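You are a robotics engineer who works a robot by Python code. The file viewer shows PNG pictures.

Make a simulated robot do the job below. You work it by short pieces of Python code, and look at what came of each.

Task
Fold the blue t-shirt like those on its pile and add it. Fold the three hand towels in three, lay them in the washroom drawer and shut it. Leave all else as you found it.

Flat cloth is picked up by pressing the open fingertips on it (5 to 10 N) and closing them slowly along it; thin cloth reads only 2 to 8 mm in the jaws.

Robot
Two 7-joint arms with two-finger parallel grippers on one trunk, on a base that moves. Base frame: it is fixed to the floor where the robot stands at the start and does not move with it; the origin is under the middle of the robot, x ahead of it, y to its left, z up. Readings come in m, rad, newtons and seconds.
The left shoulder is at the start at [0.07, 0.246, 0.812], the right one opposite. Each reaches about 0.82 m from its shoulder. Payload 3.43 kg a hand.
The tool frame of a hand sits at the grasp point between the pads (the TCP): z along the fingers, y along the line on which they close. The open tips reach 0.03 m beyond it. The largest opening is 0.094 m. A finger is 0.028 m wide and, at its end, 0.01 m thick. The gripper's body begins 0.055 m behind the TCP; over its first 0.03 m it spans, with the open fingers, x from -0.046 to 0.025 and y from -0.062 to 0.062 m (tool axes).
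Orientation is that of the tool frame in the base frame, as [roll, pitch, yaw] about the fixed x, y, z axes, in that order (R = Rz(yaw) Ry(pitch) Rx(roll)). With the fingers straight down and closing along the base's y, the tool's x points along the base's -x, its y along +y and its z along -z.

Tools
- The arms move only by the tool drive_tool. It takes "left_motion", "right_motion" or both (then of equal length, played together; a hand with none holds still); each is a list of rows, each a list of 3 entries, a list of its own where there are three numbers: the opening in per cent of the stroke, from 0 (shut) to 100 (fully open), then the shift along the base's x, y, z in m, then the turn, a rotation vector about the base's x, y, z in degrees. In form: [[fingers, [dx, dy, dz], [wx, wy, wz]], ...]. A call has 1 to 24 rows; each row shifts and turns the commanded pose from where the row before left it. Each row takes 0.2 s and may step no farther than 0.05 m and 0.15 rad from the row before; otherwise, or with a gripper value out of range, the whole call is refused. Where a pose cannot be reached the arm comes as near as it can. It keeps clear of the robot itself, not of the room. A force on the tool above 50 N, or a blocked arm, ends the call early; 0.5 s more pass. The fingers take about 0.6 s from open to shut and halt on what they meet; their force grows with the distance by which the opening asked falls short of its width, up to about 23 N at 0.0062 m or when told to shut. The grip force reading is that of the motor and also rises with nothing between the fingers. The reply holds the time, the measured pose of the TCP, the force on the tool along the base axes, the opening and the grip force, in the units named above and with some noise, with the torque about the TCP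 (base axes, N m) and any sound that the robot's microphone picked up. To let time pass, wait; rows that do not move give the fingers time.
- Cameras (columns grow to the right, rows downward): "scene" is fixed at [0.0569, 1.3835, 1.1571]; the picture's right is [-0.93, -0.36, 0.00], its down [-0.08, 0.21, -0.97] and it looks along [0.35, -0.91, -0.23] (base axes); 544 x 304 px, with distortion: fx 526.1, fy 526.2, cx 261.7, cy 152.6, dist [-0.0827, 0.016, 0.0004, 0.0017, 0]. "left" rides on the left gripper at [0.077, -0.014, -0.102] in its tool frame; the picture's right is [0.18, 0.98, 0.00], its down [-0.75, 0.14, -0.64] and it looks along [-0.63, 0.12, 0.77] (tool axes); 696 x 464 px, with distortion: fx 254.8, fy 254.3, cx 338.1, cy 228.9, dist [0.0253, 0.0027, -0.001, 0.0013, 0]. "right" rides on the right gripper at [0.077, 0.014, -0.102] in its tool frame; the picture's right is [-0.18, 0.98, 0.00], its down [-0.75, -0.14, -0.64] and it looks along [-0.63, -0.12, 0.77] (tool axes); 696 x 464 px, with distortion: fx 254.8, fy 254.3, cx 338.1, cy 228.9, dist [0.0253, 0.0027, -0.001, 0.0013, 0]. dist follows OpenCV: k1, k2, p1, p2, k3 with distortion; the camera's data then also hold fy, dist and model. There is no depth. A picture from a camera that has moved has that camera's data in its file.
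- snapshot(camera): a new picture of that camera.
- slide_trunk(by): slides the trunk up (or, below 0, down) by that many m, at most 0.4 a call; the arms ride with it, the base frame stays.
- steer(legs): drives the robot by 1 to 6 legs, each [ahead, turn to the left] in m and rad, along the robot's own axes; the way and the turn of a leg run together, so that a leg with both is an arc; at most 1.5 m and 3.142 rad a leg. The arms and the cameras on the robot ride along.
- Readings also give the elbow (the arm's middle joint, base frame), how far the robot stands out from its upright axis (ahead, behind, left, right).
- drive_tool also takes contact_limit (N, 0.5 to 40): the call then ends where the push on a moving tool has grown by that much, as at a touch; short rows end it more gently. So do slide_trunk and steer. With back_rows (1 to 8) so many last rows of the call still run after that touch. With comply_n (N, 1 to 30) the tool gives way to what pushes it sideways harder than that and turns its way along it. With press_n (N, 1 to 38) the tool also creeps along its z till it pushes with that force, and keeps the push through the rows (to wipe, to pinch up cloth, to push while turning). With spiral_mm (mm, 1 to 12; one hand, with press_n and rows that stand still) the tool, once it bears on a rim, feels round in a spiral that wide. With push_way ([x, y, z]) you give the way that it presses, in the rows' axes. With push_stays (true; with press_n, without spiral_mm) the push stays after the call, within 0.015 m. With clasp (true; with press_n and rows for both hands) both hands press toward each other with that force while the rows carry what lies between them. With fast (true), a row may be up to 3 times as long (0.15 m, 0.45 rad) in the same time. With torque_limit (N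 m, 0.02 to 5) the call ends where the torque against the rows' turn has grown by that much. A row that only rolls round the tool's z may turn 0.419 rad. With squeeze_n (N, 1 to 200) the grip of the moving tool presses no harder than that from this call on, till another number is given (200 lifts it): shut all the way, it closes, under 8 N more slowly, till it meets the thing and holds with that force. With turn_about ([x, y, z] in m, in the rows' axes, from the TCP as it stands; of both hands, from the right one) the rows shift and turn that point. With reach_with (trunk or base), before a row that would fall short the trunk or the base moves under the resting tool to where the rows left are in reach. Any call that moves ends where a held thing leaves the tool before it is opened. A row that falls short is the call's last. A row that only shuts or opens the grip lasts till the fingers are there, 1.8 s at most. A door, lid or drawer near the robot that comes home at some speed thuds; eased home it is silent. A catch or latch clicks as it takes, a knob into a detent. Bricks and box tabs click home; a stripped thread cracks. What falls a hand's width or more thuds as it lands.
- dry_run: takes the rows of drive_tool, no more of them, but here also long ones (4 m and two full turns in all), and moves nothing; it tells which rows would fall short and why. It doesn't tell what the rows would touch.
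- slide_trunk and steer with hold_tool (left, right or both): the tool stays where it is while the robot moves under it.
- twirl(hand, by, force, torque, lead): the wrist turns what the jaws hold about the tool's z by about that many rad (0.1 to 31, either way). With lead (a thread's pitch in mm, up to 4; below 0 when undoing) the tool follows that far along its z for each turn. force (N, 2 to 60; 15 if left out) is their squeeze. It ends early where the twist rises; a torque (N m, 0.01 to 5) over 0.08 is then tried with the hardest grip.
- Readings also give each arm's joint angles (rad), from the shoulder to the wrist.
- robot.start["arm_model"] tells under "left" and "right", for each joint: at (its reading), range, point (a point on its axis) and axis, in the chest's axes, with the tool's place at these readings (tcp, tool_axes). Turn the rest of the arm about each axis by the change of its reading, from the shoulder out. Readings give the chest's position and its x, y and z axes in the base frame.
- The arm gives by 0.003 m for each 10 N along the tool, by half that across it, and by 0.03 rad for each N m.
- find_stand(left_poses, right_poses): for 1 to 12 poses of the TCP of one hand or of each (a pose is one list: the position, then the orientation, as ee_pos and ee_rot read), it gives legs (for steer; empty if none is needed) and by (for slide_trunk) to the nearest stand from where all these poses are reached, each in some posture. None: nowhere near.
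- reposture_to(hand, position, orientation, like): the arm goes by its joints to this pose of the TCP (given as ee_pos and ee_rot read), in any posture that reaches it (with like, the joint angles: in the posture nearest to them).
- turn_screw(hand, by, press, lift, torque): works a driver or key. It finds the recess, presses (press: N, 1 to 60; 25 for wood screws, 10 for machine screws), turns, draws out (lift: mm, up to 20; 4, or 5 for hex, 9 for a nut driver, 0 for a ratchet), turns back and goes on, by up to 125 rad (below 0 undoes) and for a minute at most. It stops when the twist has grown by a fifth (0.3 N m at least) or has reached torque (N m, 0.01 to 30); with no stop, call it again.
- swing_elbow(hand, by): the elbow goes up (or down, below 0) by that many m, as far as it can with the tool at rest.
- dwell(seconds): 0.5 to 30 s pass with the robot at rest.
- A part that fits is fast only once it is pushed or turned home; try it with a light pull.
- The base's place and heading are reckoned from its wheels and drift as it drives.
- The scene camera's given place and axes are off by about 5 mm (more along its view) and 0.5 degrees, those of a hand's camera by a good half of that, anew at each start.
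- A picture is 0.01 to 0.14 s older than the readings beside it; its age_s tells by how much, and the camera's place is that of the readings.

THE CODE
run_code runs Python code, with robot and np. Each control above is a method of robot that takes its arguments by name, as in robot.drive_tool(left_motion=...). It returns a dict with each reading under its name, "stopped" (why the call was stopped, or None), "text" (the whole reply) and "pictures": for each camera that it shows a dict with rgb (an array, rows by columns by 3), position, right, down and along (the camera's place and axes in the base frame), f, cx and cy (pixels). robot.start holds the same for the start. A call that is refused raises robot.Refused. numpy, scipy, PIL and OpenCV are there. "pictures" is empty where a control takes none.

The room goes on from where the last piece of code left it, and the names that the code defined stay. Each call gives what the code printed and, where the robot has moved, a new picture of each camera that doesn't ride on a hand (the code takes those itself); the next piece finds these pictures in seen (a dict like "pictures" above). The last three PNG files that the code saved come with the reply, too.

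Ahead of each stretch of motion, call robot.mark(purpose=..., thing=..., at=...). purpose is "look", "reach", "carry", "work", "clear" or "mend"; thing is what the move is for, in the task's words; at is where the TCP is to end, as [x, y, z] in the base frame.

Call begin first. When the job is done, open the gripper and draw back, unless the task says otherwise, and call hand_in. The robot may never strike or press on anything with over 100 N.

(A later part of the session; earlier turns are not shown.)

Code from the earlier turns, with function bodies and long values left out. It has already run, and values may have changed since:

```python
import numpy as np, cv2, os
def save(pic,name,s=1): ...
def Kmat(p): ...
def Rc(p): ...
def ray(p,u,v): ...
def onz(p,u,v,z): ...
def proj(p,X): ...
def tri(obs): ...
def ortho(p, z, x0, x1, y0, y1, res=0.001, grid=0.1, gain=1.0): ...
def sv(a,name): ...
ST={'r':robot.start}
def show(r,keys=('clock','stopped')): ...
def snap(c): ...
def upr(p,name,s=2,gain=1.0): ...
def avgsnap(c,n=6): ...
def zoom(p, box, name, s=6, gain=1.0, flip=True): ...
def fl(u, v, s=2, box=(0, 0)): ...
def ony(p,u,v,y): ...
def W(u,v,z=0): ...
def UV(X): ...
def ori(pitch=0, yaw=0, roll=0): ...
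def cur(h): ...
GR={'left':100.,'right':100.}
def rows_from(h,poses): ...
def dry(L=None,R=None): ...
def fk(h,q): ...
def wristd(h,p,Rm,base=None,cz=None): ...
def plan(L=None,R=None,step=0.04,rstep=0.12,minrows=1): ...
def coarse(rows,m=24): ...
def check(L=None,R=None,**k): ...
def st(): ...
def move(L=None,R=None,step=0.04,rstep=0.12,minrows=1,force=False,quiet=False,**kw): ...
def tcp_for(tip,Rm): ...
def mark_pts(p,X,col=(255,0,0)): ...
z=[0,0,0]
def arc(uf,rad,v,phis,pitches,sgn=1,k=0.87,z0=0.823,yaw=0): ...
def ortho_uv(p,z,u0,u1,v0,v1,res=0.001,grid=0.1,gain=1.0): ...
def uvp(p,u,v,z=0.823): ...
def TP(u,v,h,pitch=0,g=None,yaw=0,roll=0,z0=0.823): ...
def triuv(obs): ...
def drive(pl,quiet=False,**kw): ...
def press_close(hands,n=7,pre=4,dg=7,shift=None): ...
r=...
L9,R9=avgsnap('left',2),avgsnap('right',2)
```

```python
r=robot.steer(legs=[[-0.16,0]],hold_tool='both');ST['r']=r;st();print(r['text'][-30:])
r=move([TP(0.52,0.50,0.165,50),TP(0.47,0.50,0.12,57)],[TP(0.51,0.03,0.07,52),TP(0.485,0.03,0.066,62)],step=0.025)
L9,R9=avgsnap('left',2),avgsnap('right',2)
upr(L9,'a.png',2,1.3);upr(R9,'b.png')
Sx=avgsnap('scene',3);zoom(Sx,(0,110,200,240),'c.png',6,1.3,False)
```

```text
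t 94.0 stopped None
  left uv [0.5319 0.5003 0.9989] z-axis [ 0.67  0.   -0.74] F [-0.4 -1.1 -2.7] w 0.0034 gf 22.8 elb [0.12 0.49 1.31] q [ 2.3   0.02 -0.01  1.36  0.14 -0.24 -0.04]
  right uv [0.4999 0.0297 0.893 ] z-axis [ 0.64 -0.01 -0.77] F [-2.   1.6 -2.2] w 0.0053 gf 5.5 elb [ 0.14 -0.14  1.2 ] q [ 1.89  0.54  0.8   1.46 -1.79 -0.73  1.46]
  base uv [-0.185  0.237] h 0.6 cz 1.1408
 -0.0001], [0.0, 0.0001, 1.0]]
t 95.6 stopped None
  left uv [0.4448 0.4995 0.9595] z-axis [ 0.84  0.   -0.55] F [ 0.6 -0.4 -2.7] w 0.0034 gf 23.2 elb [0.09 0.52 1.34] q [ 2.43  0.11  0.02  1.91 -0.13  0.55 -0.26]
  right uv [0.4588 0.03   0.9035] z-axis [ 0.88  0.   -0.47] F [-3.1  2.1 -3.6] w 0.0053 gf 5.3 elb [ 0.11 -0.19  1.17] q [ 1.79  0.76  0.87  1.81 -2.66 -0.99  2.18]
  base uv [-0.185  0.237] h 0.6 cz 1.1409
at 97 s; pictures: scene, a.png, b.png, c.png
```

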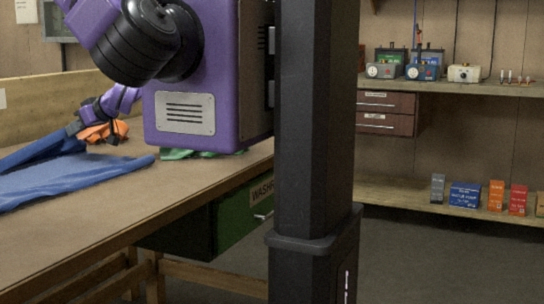

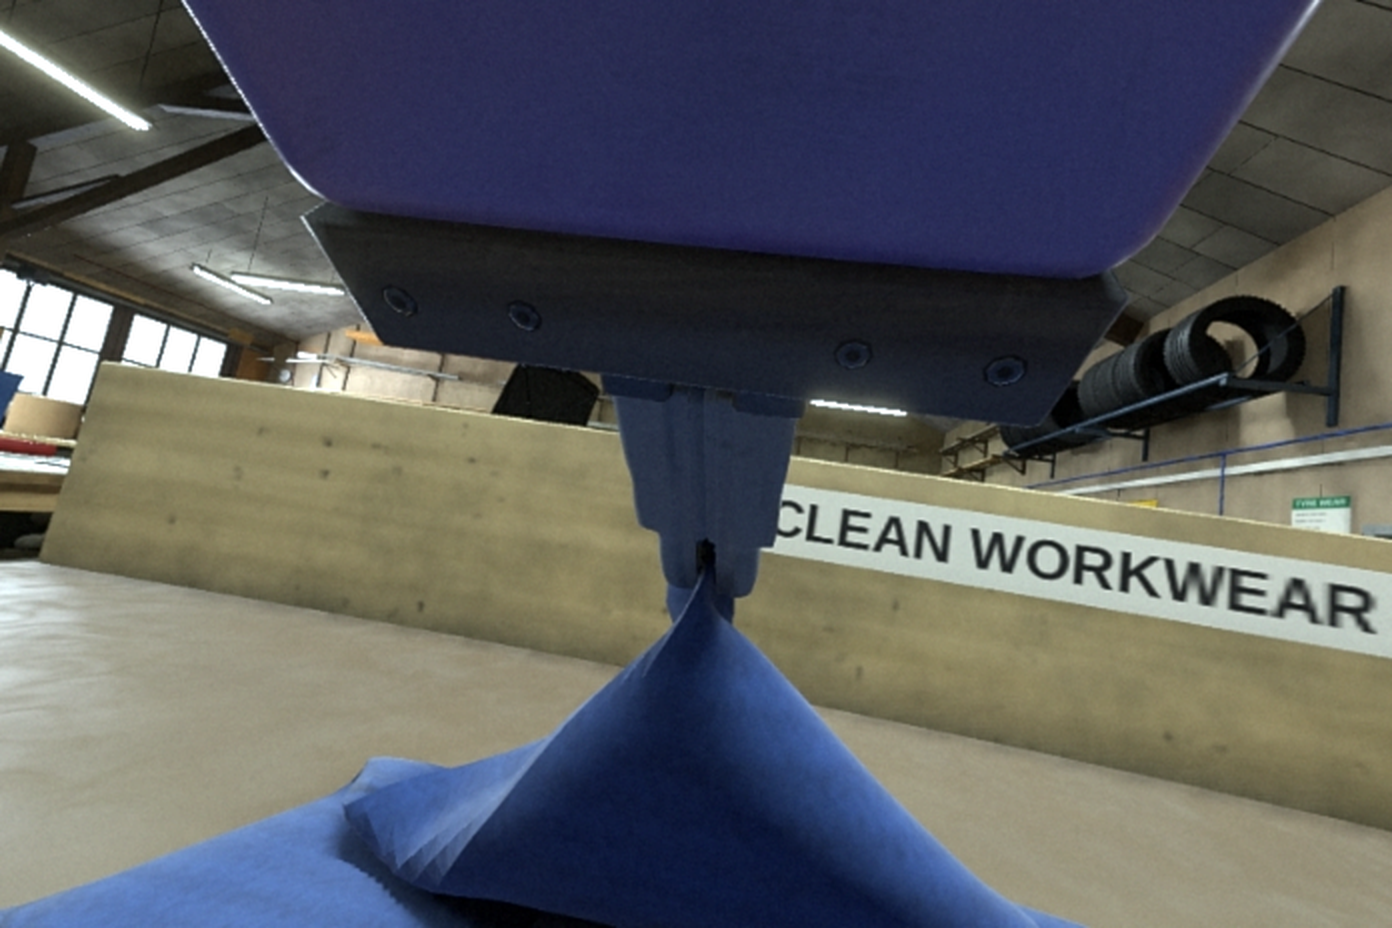

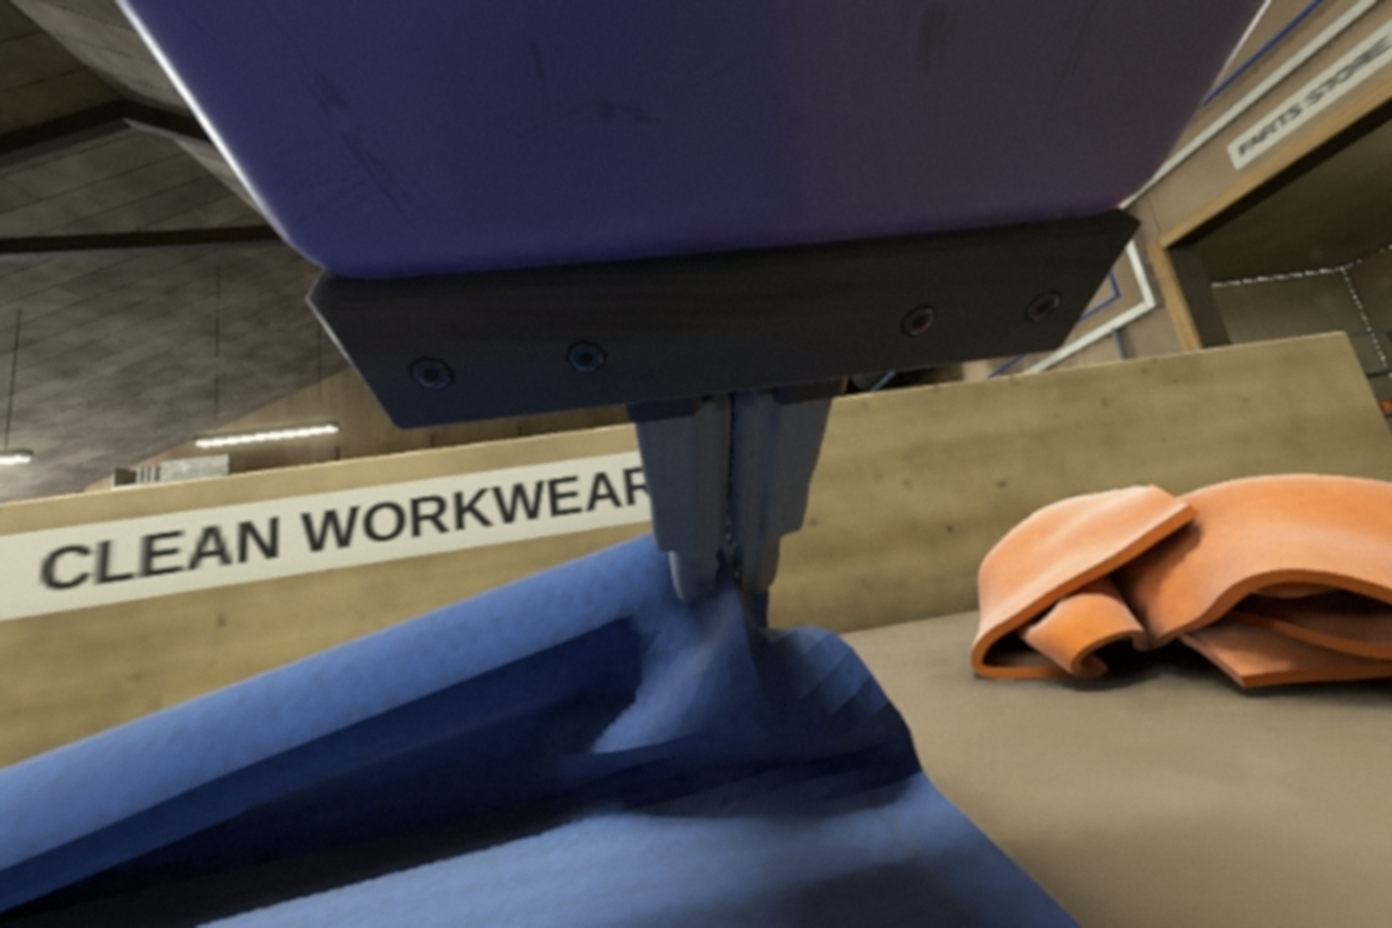

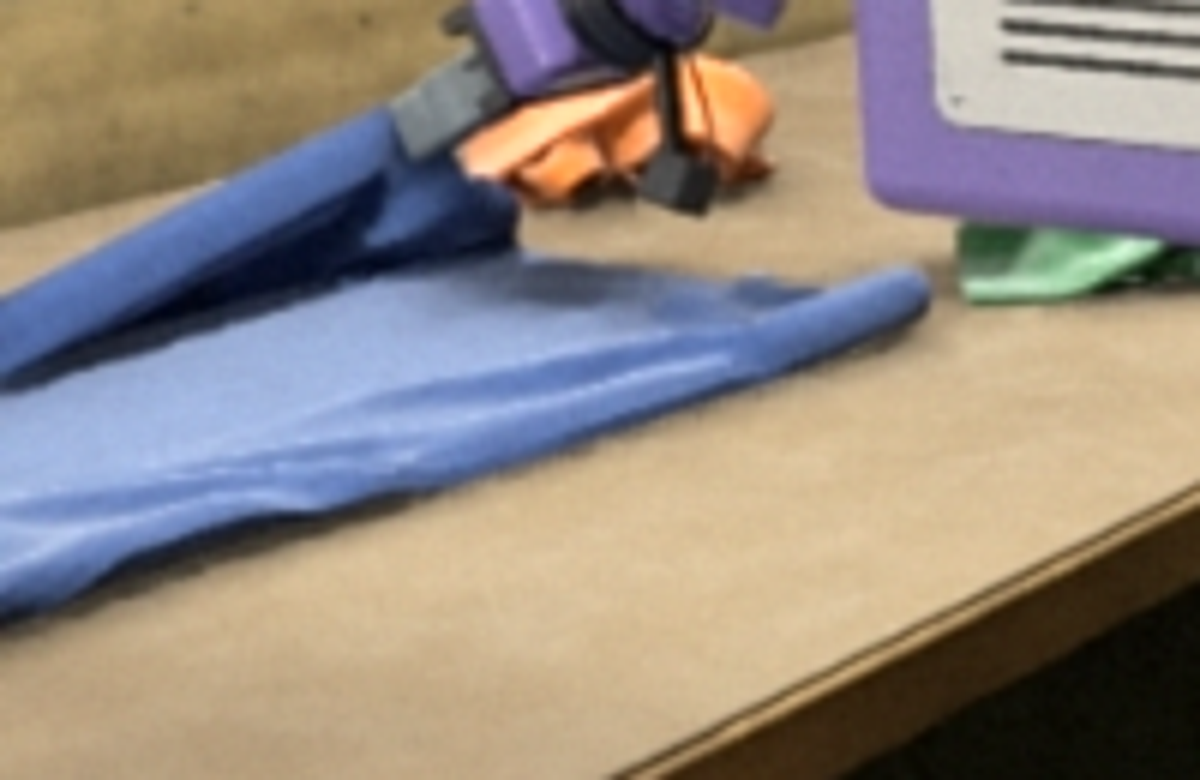

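```python
print('hem touch',uvp(R9,921,772,0.823),'mid',uvp(R9,560,815,0.825),uvp(R9,200,920,0.823))
print('shoulder fold',uvp(L9,352,785,0.823),uvp(L9,372,760,0.835),'sleeve low',uvp(L9,420,888,0.83),uvp(L9,345,810,0.84),'neck far',uvp(L9,5,915,0.822))
print(L9['position'],R9['position'])
```

```text
hem touch [ 0.476 -0.013] mid [0.493 0.082] [0.489 0.164]
shoulder fold [0.53  0.638] [0.528 0.631] sleeve low [0.479 0.572] [0.489 0.609] neck far [0.455 0.669]
[0.9225 0.7342 0.9508] [0.907  0.294  0.8821]
at 97 s; pictures: none, as the robot has not moved
```

```python
r=move([TP(0.415,0.50,0.078,60),TP(0.362,0.502,0.052,62)],[TP(0.47,0.03,0.054,60),TP(0.452,0.03,0.044,58)],step=0.02)
L9,R9=avgsnap('left',2),avgsnap('right',2)
upr(L9,'a.png',2,1.3);upr(R9,'b.png')
Sx=avgsnap('scene',3);zoom(Sx,(0,110,200,240),'c.png',6,1.3,False)
```

```text
t 101.8 stopped None
  left uv [0.3358 0.5026 0.889 ] z-axis [ 0.88 -0.   -0.47] F [ 0.6 -0.5 -2.8] w 0.0034 gf 23.0 elb [0.12 0.51 1.31] q [ 2.3   0.09 -0.02  2.24 -0.4   1.2  -0.37]
  right uv [0.4263 0.0299 0.8822] z-axis [ 0.85 -0.   -0.53] F [-2.9  2.1 -4.3] w 0.0053 gf 5.3 elb [ 0.1  -0.2   1.17] q [ 1.78  0.8   0.85  1.9  -2.63 -1.03  2.19]
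  base uv [-0.185  0.237] h 0.6 cz 1.1408
at 102 s; pictures: scene, a.png, b.png, c.png
```

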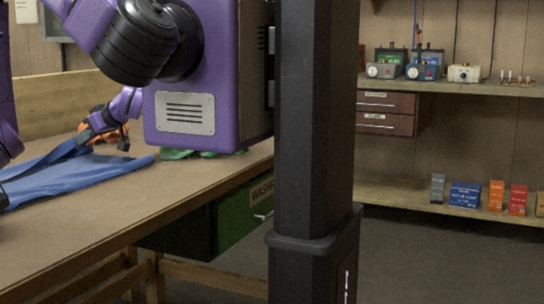

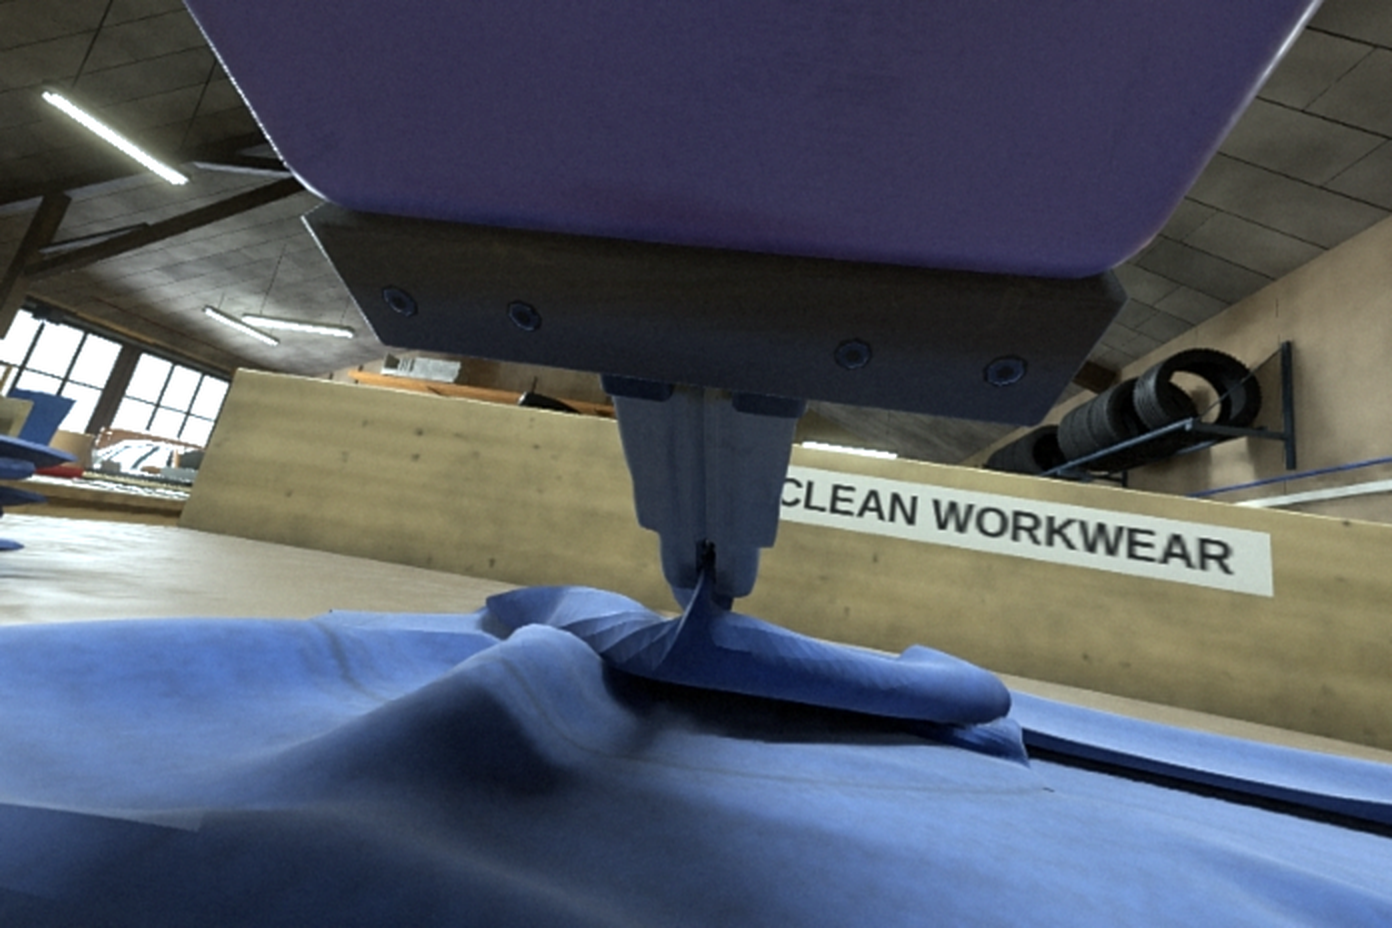

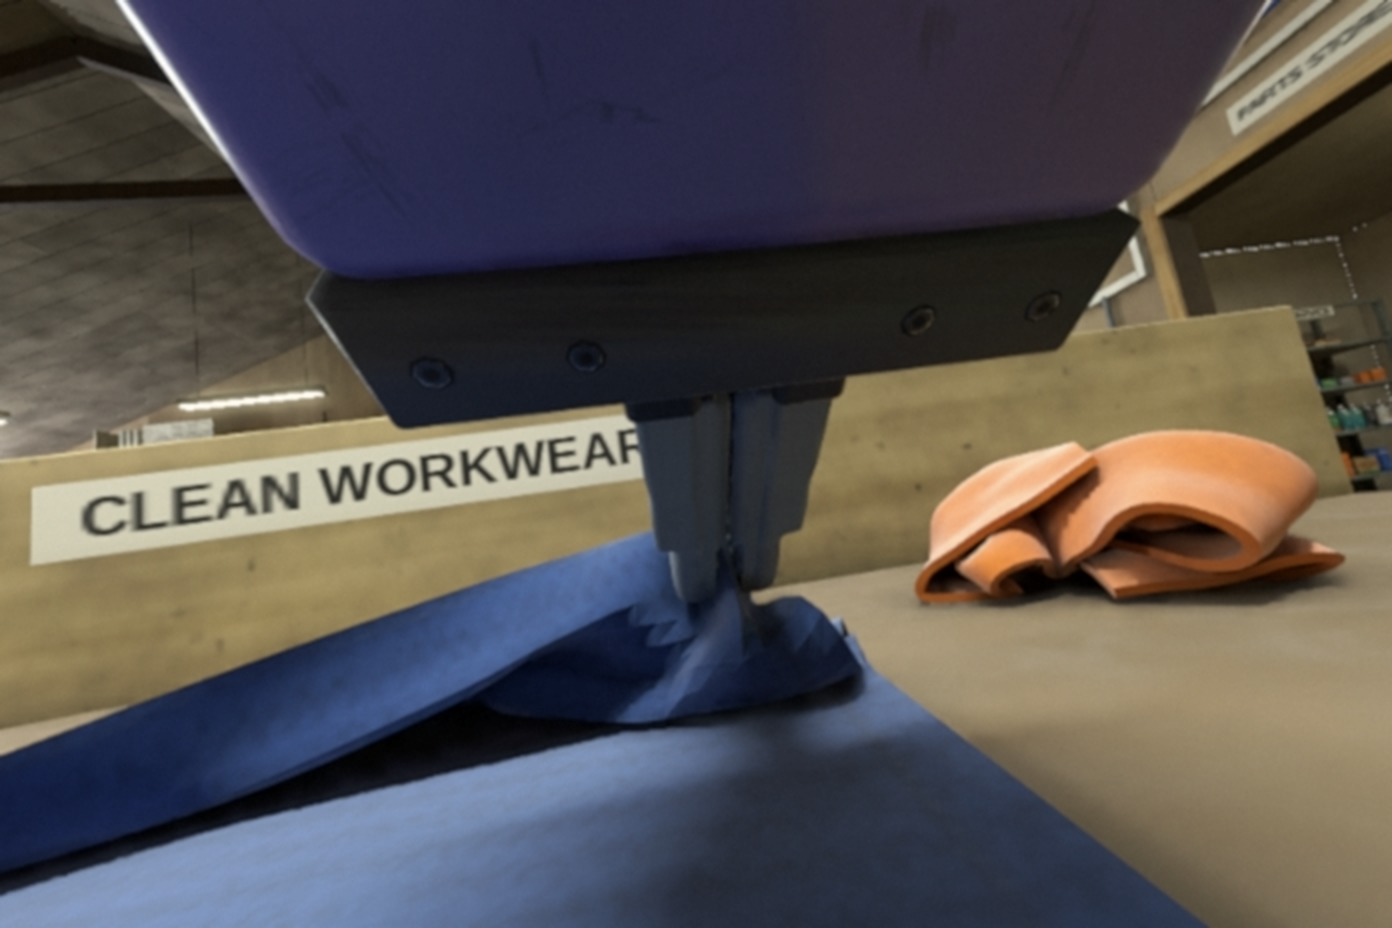

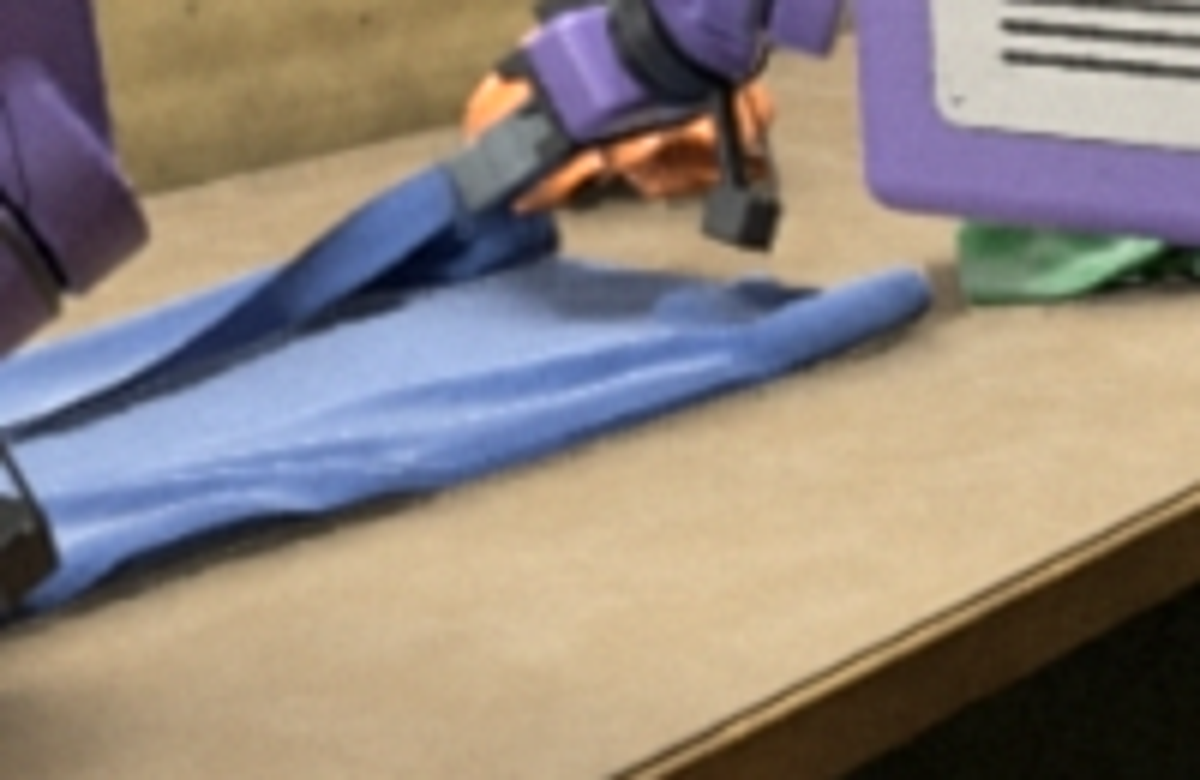

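```python
r=move([TP(0.345,0.504,0.068,67),TP(0.322,0.506,0.068,72)],[TP(0.445,0.03,0.05,62),TP(0.434,0.03,0.052,65)],step=0.012)
L9,R9=avgsnap('left',2),avgsnap('right',2)
zoom(L9,(80,220,620,464),'a.png',3,1.5);zoom(R9,(0,220,540,464),'b.png',3,1.3)
Sx=avgsnap('scene',3);zoom(Sx,(0,110,200,240),'c.png',6,1.3,False)
```

```text
t 103.8 stopped None
  left uv [0.2938 0.5057 0.9   ] z-axis [ 0.95 -0.   -0.3 ] F [ 1.1 -0.3 -3.2] w 0.0034 gf 23.3 elb [0.13 0.49 1.29] q [ 2.22  0.02 -0.07  2.36 -0.58  1.68 -0.48]
  right uv [0.4069 0.0303 0.8881] z-axis [ 0.91  0.   -0.42] F [-3.4  1.9 -4.4] w 0.0053 gf 4.7 elb [ 0.09 -0.21  1.16] q [ 1.74  0.86  0.86  1.99 -2.79 -1.16  2.32]
  base uv [-0.185  0.237] h 0.6 cz 1.1408
at 105 s; pictures: scene, a.png, b.png, c.png
```

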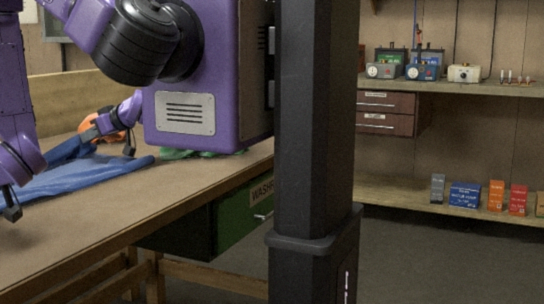

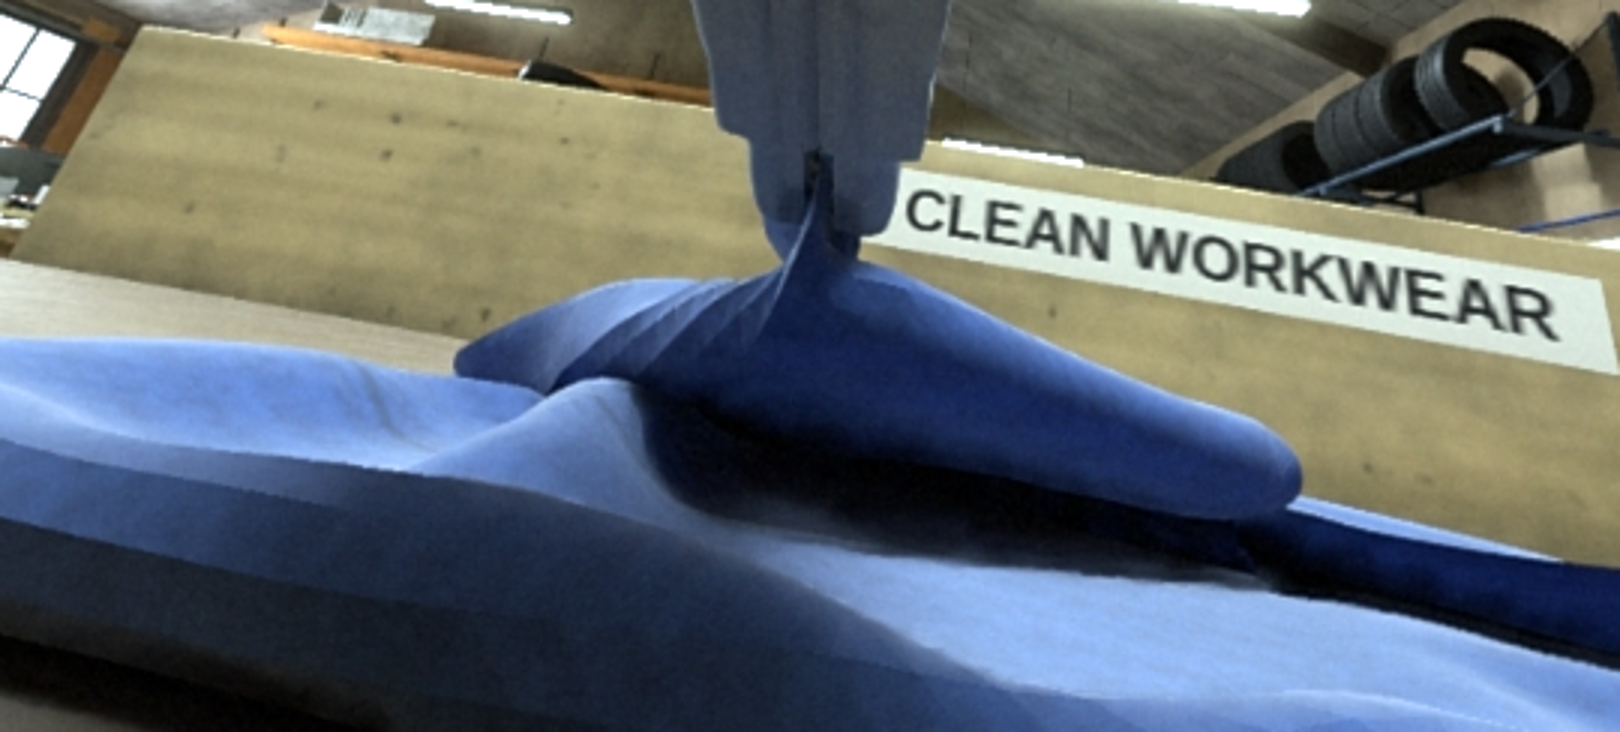

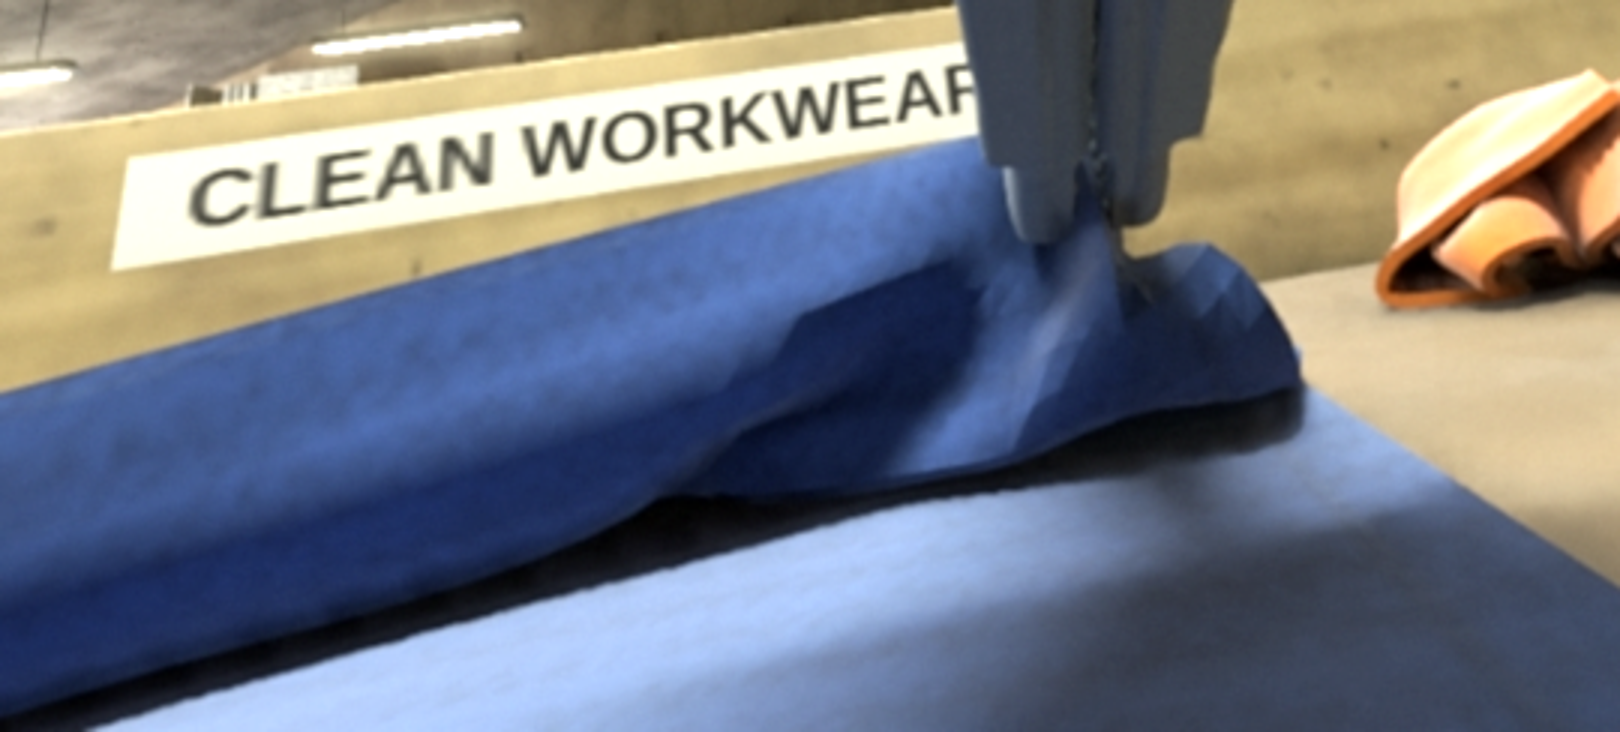

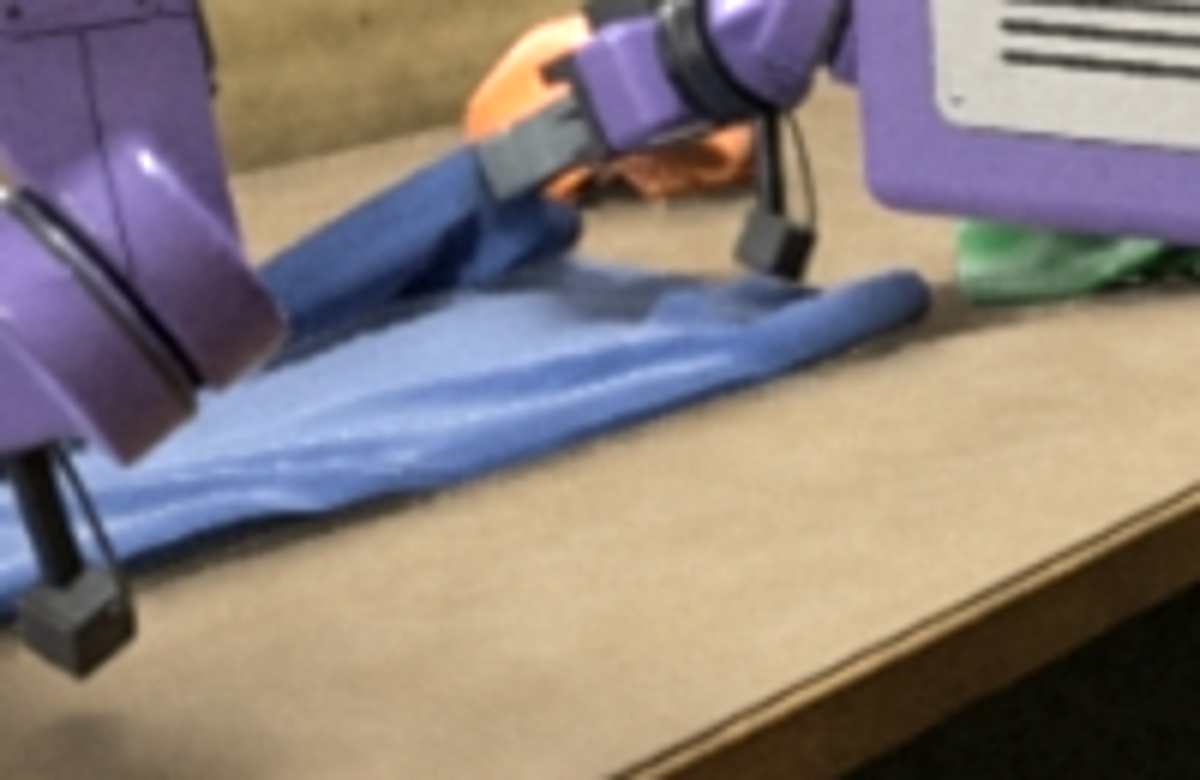

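```python
robot.mark(purpose='clear',thing='blue t-shirt: far side',at=list(W(0.30,0.5,1.05)))
r=drive({'left':[[13,z,z]]*2,'right':[[15,z,z]]*2},quiet=True)
r=move([TP(0.29,0.506,0.06,55,13),TP(0.27,0.506,0.10,25,40)],[TP(0.405,0.03,0.05,55,15),TP(0.37,0.03,0.08,28,40)],step=0.015,quiet=True)
r=move([TP(0.28,0.50,0.27,-8,60)],[TP(0.28,0.08,0.26,-8,60)])
L9,R9=avgsnap('left',3),avgsnap('right',3)
sv(ortho_uv(L9,0.828,0.1,0.65,0,0.9,0.0007,0.05,gain=1.3),'a.png');sv(ortho_uv(R9,0.826,0.1,0.65,-0.2,0.7,0.0007,0.05),'b.png')
Sx=avgsnap('scene',3);zoom(Sx,(0,120,200,240),'c.png',6,1.3,False)
```

```text
t 109.2 stopped None
  left uv [0.2839 0.5005 1.1225] z-axis [-0.14  0.   -0.99] F [0.  0.5 0. ] w 0.0562 gf 0.2 elb [-0.01  0.49  1.41] q [ 2.87  0.02 -0.02  1.69  0.44 -1.57  0.44]
  right uv [0.2836 0.0796 1.1128] z-axis [-0.14 -0.   -0.99] F [ 1.  -0.5 -0.1] w 0.0566 gf 0.1 elb [ 0.07 -0.15  1.32] q [ 2.42  0.6   0.94  1.68 -0.2  -1.89  1.43]
  base uv [-0.185  0.237] h 0.6 cz 1.1413
at 109 s; pictures: scene, a.png, b.png, c.png
```

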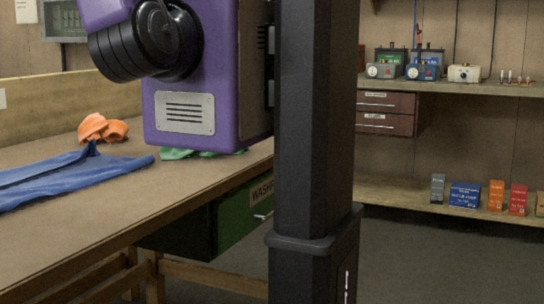

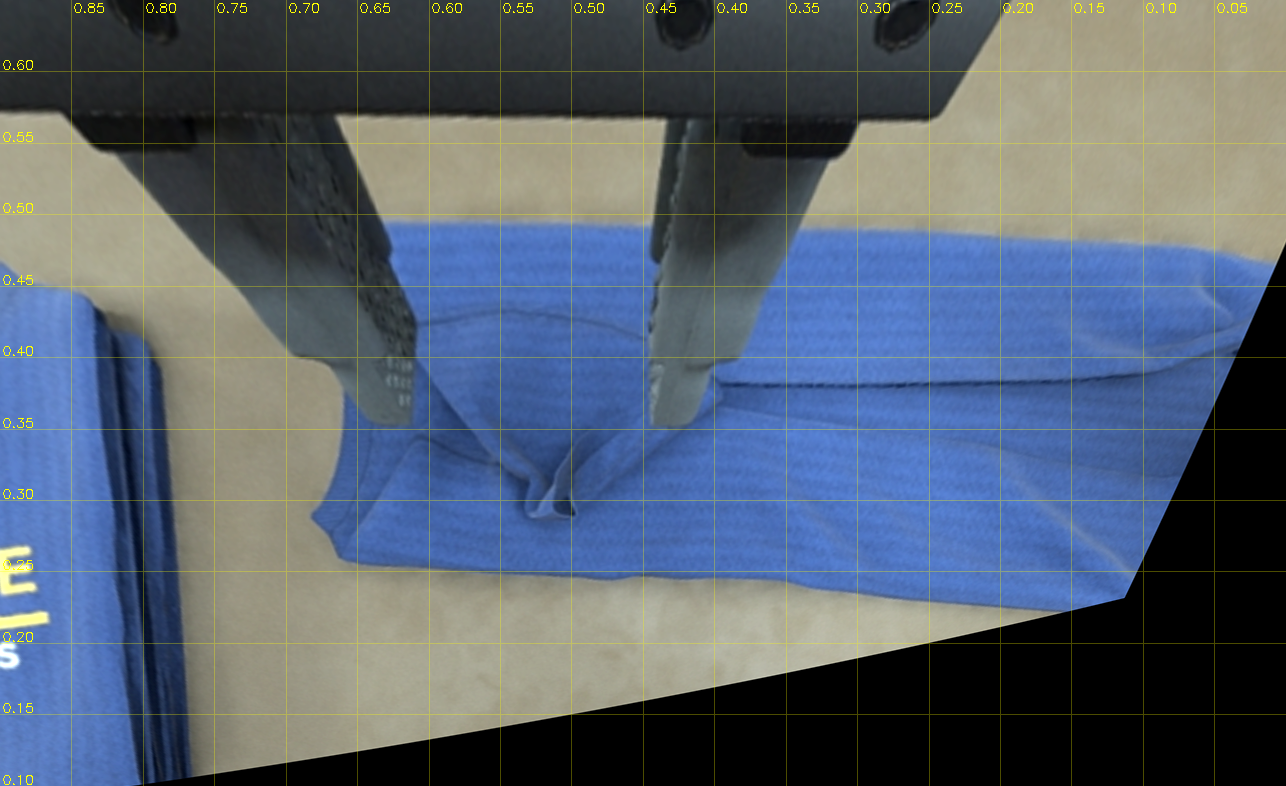

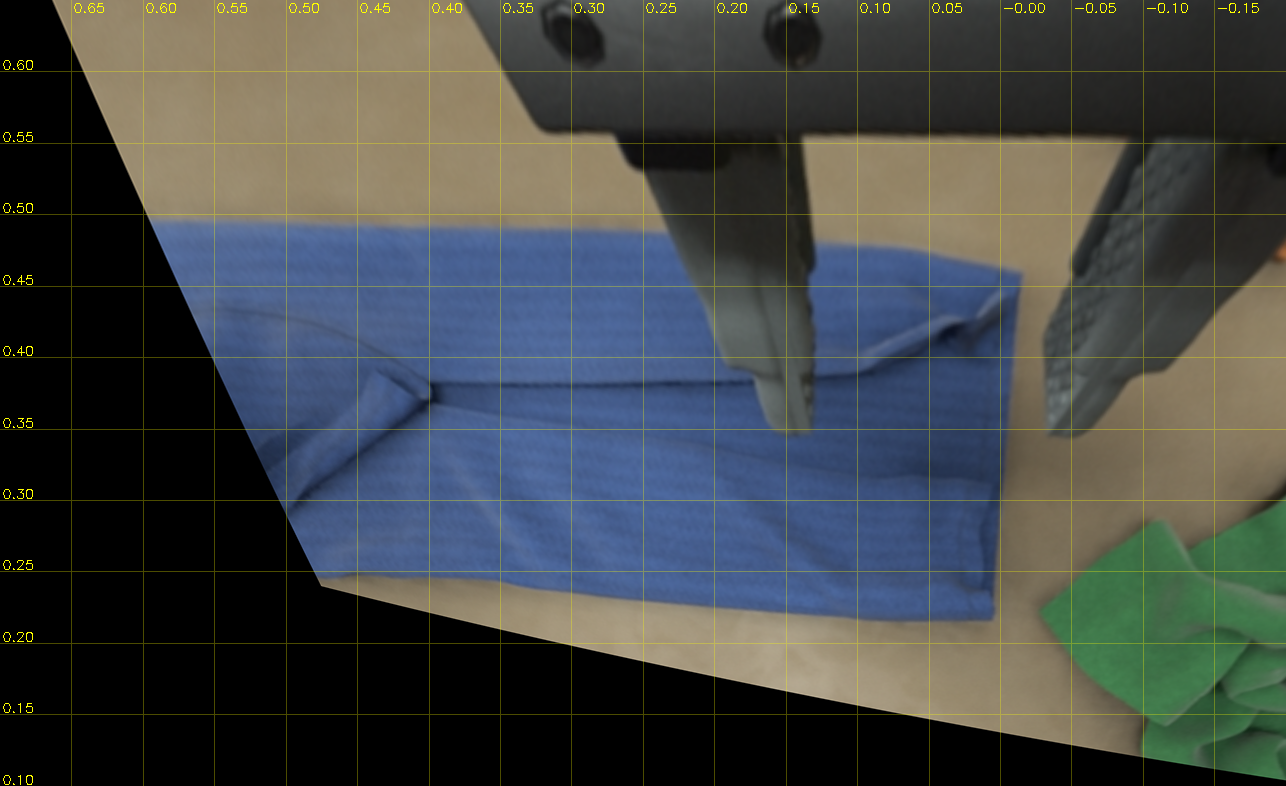

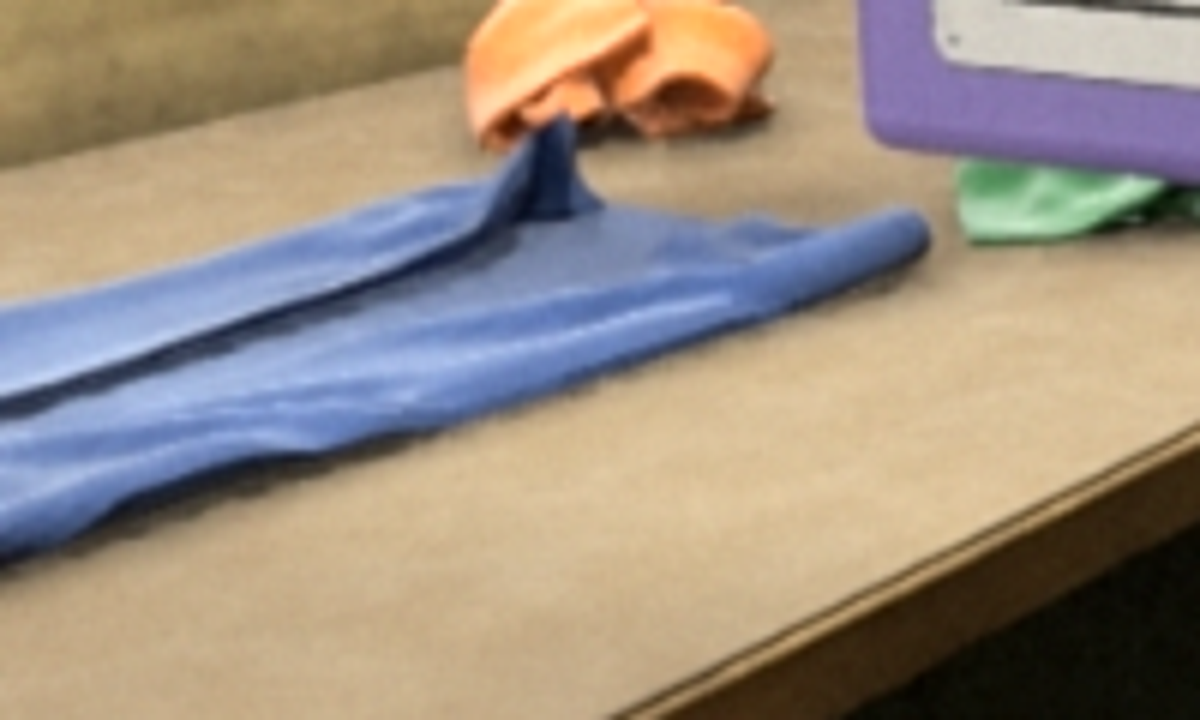

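```python
zoom(L9,(250,250,470,400),'a.png',6,1.5);zoom(R9,(340,230,500,380),'b.png',6,1.5)
q=mark_pts(Sx,[W(0.42,0.03,zz) for zz in (0.82,0.84,0.86,0.88)]);zoom(q,(50,120,150,180),'c.png',10,1.3,False)
```

```text
at 109 s; pictures: a.png, b.png, c.png
```

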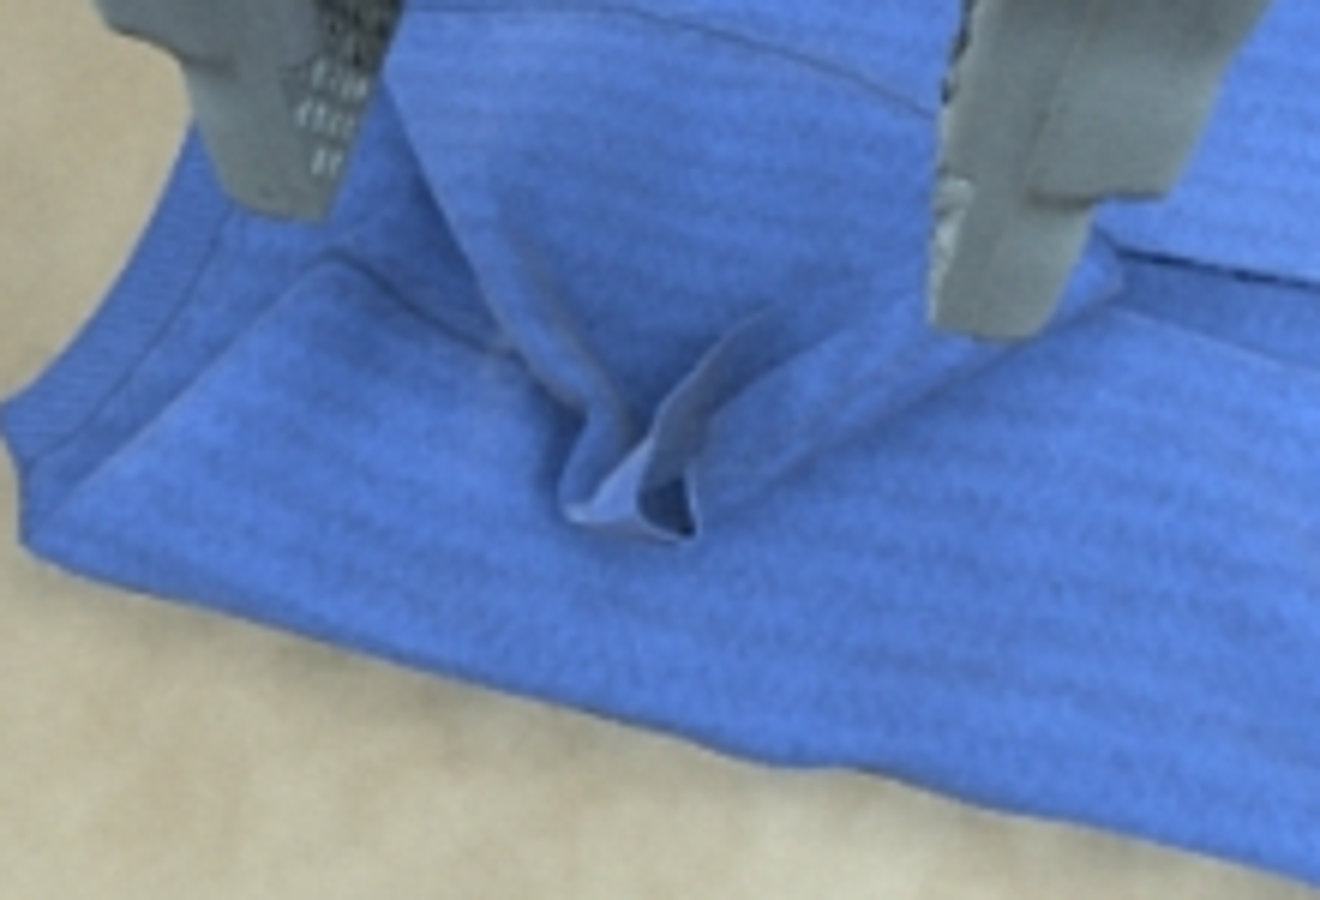

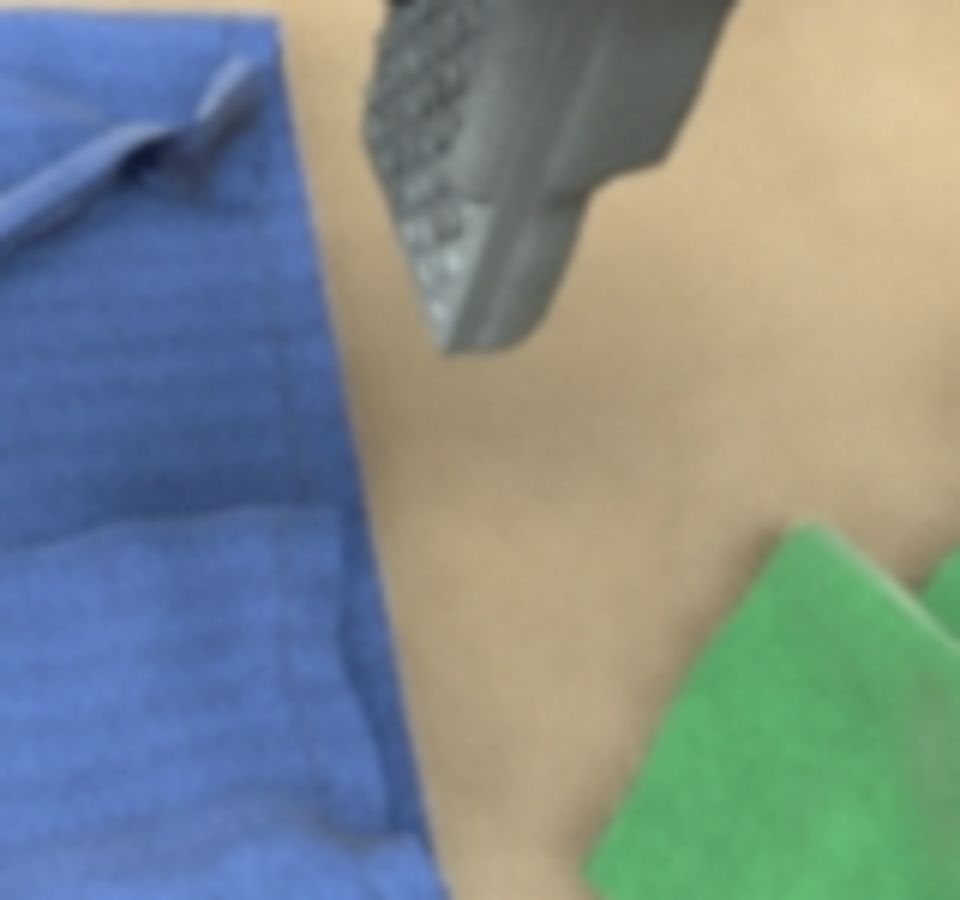

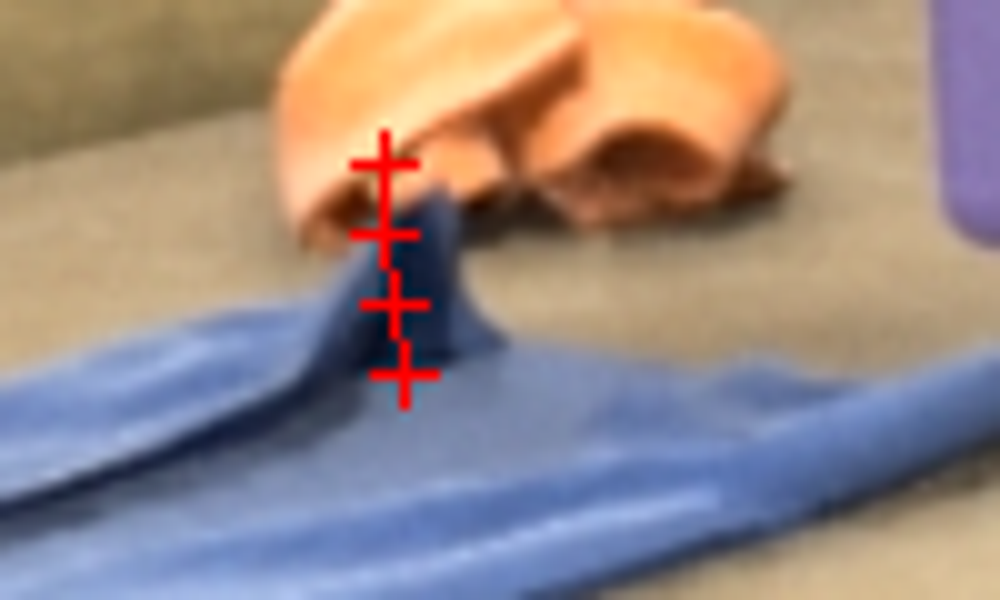

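```python
robot.mark(purpose='work',thing='blue t-shirt: smooth the far hem corner and sleeve tip down',at=list(W(0.25,0.515,0.88)))
r=move([TP(0.34,0.512,0.12,0,20),TP(0.338,0.512,0.038,0,15)],[TP(0.44,0.03,0.12,0,20),TP(0.448,0.018,0.024,0,15)],quiet=True)
L9,R9=avgsnap('left',2),avgsnap('right',2)
r=move([TP(0.30,0.512,0.036,0),TP(0.262,0.512,0.028,0),TP(0.24,0.512,0.06,0)],[TP(0.41,0.016,0.022,0),TP(0.372,0.014,0.014,0),TP(0.35,0.014,0.05,0)],step=0.016,quiet=True)
r=move([TP(0.25,0.50,0.15,-5,40)],[TP(0.30,0.03,0.13,-5,40)])
La,Ra=avgsnap('left',2),avgsnap('right',2)
upr(La,'a.png',2,1.3);upr(Ra,'b.png')
Sx=avgsnap('scene',3);zoom(Sx,(0,120,200,240),'c.png',6,1.3,False)
```

```text
t 114.6 stopped None
  left uv [0.2528 0.4994 1.004 ] z-axis [-0.09  0.01 -1.  ] F [-0.2  0.6  0. ] w 0.0372 gf 0.0 elb [0.01 0.49 1.4 ] q [ 2.8   0.   -0.03  1.99  0.28 -1.04  0.24]
  right uv [0.3014 0.0301 0.9832] z-axis [-0.08 -0.   -1.  ] F [ 0.9 -0.5 -0.1] w 0.0376 gf 0.1 elb [ 0.08 -0.18  1.27] q [ 2.25  0.73  0.83  1.8  -0.62 -1.55  1.25]
  base uv [-0.185  0.237] h 0.6 cz 1.1403
at 115 s; pictures: scene, a.png, b.png, c.png
```

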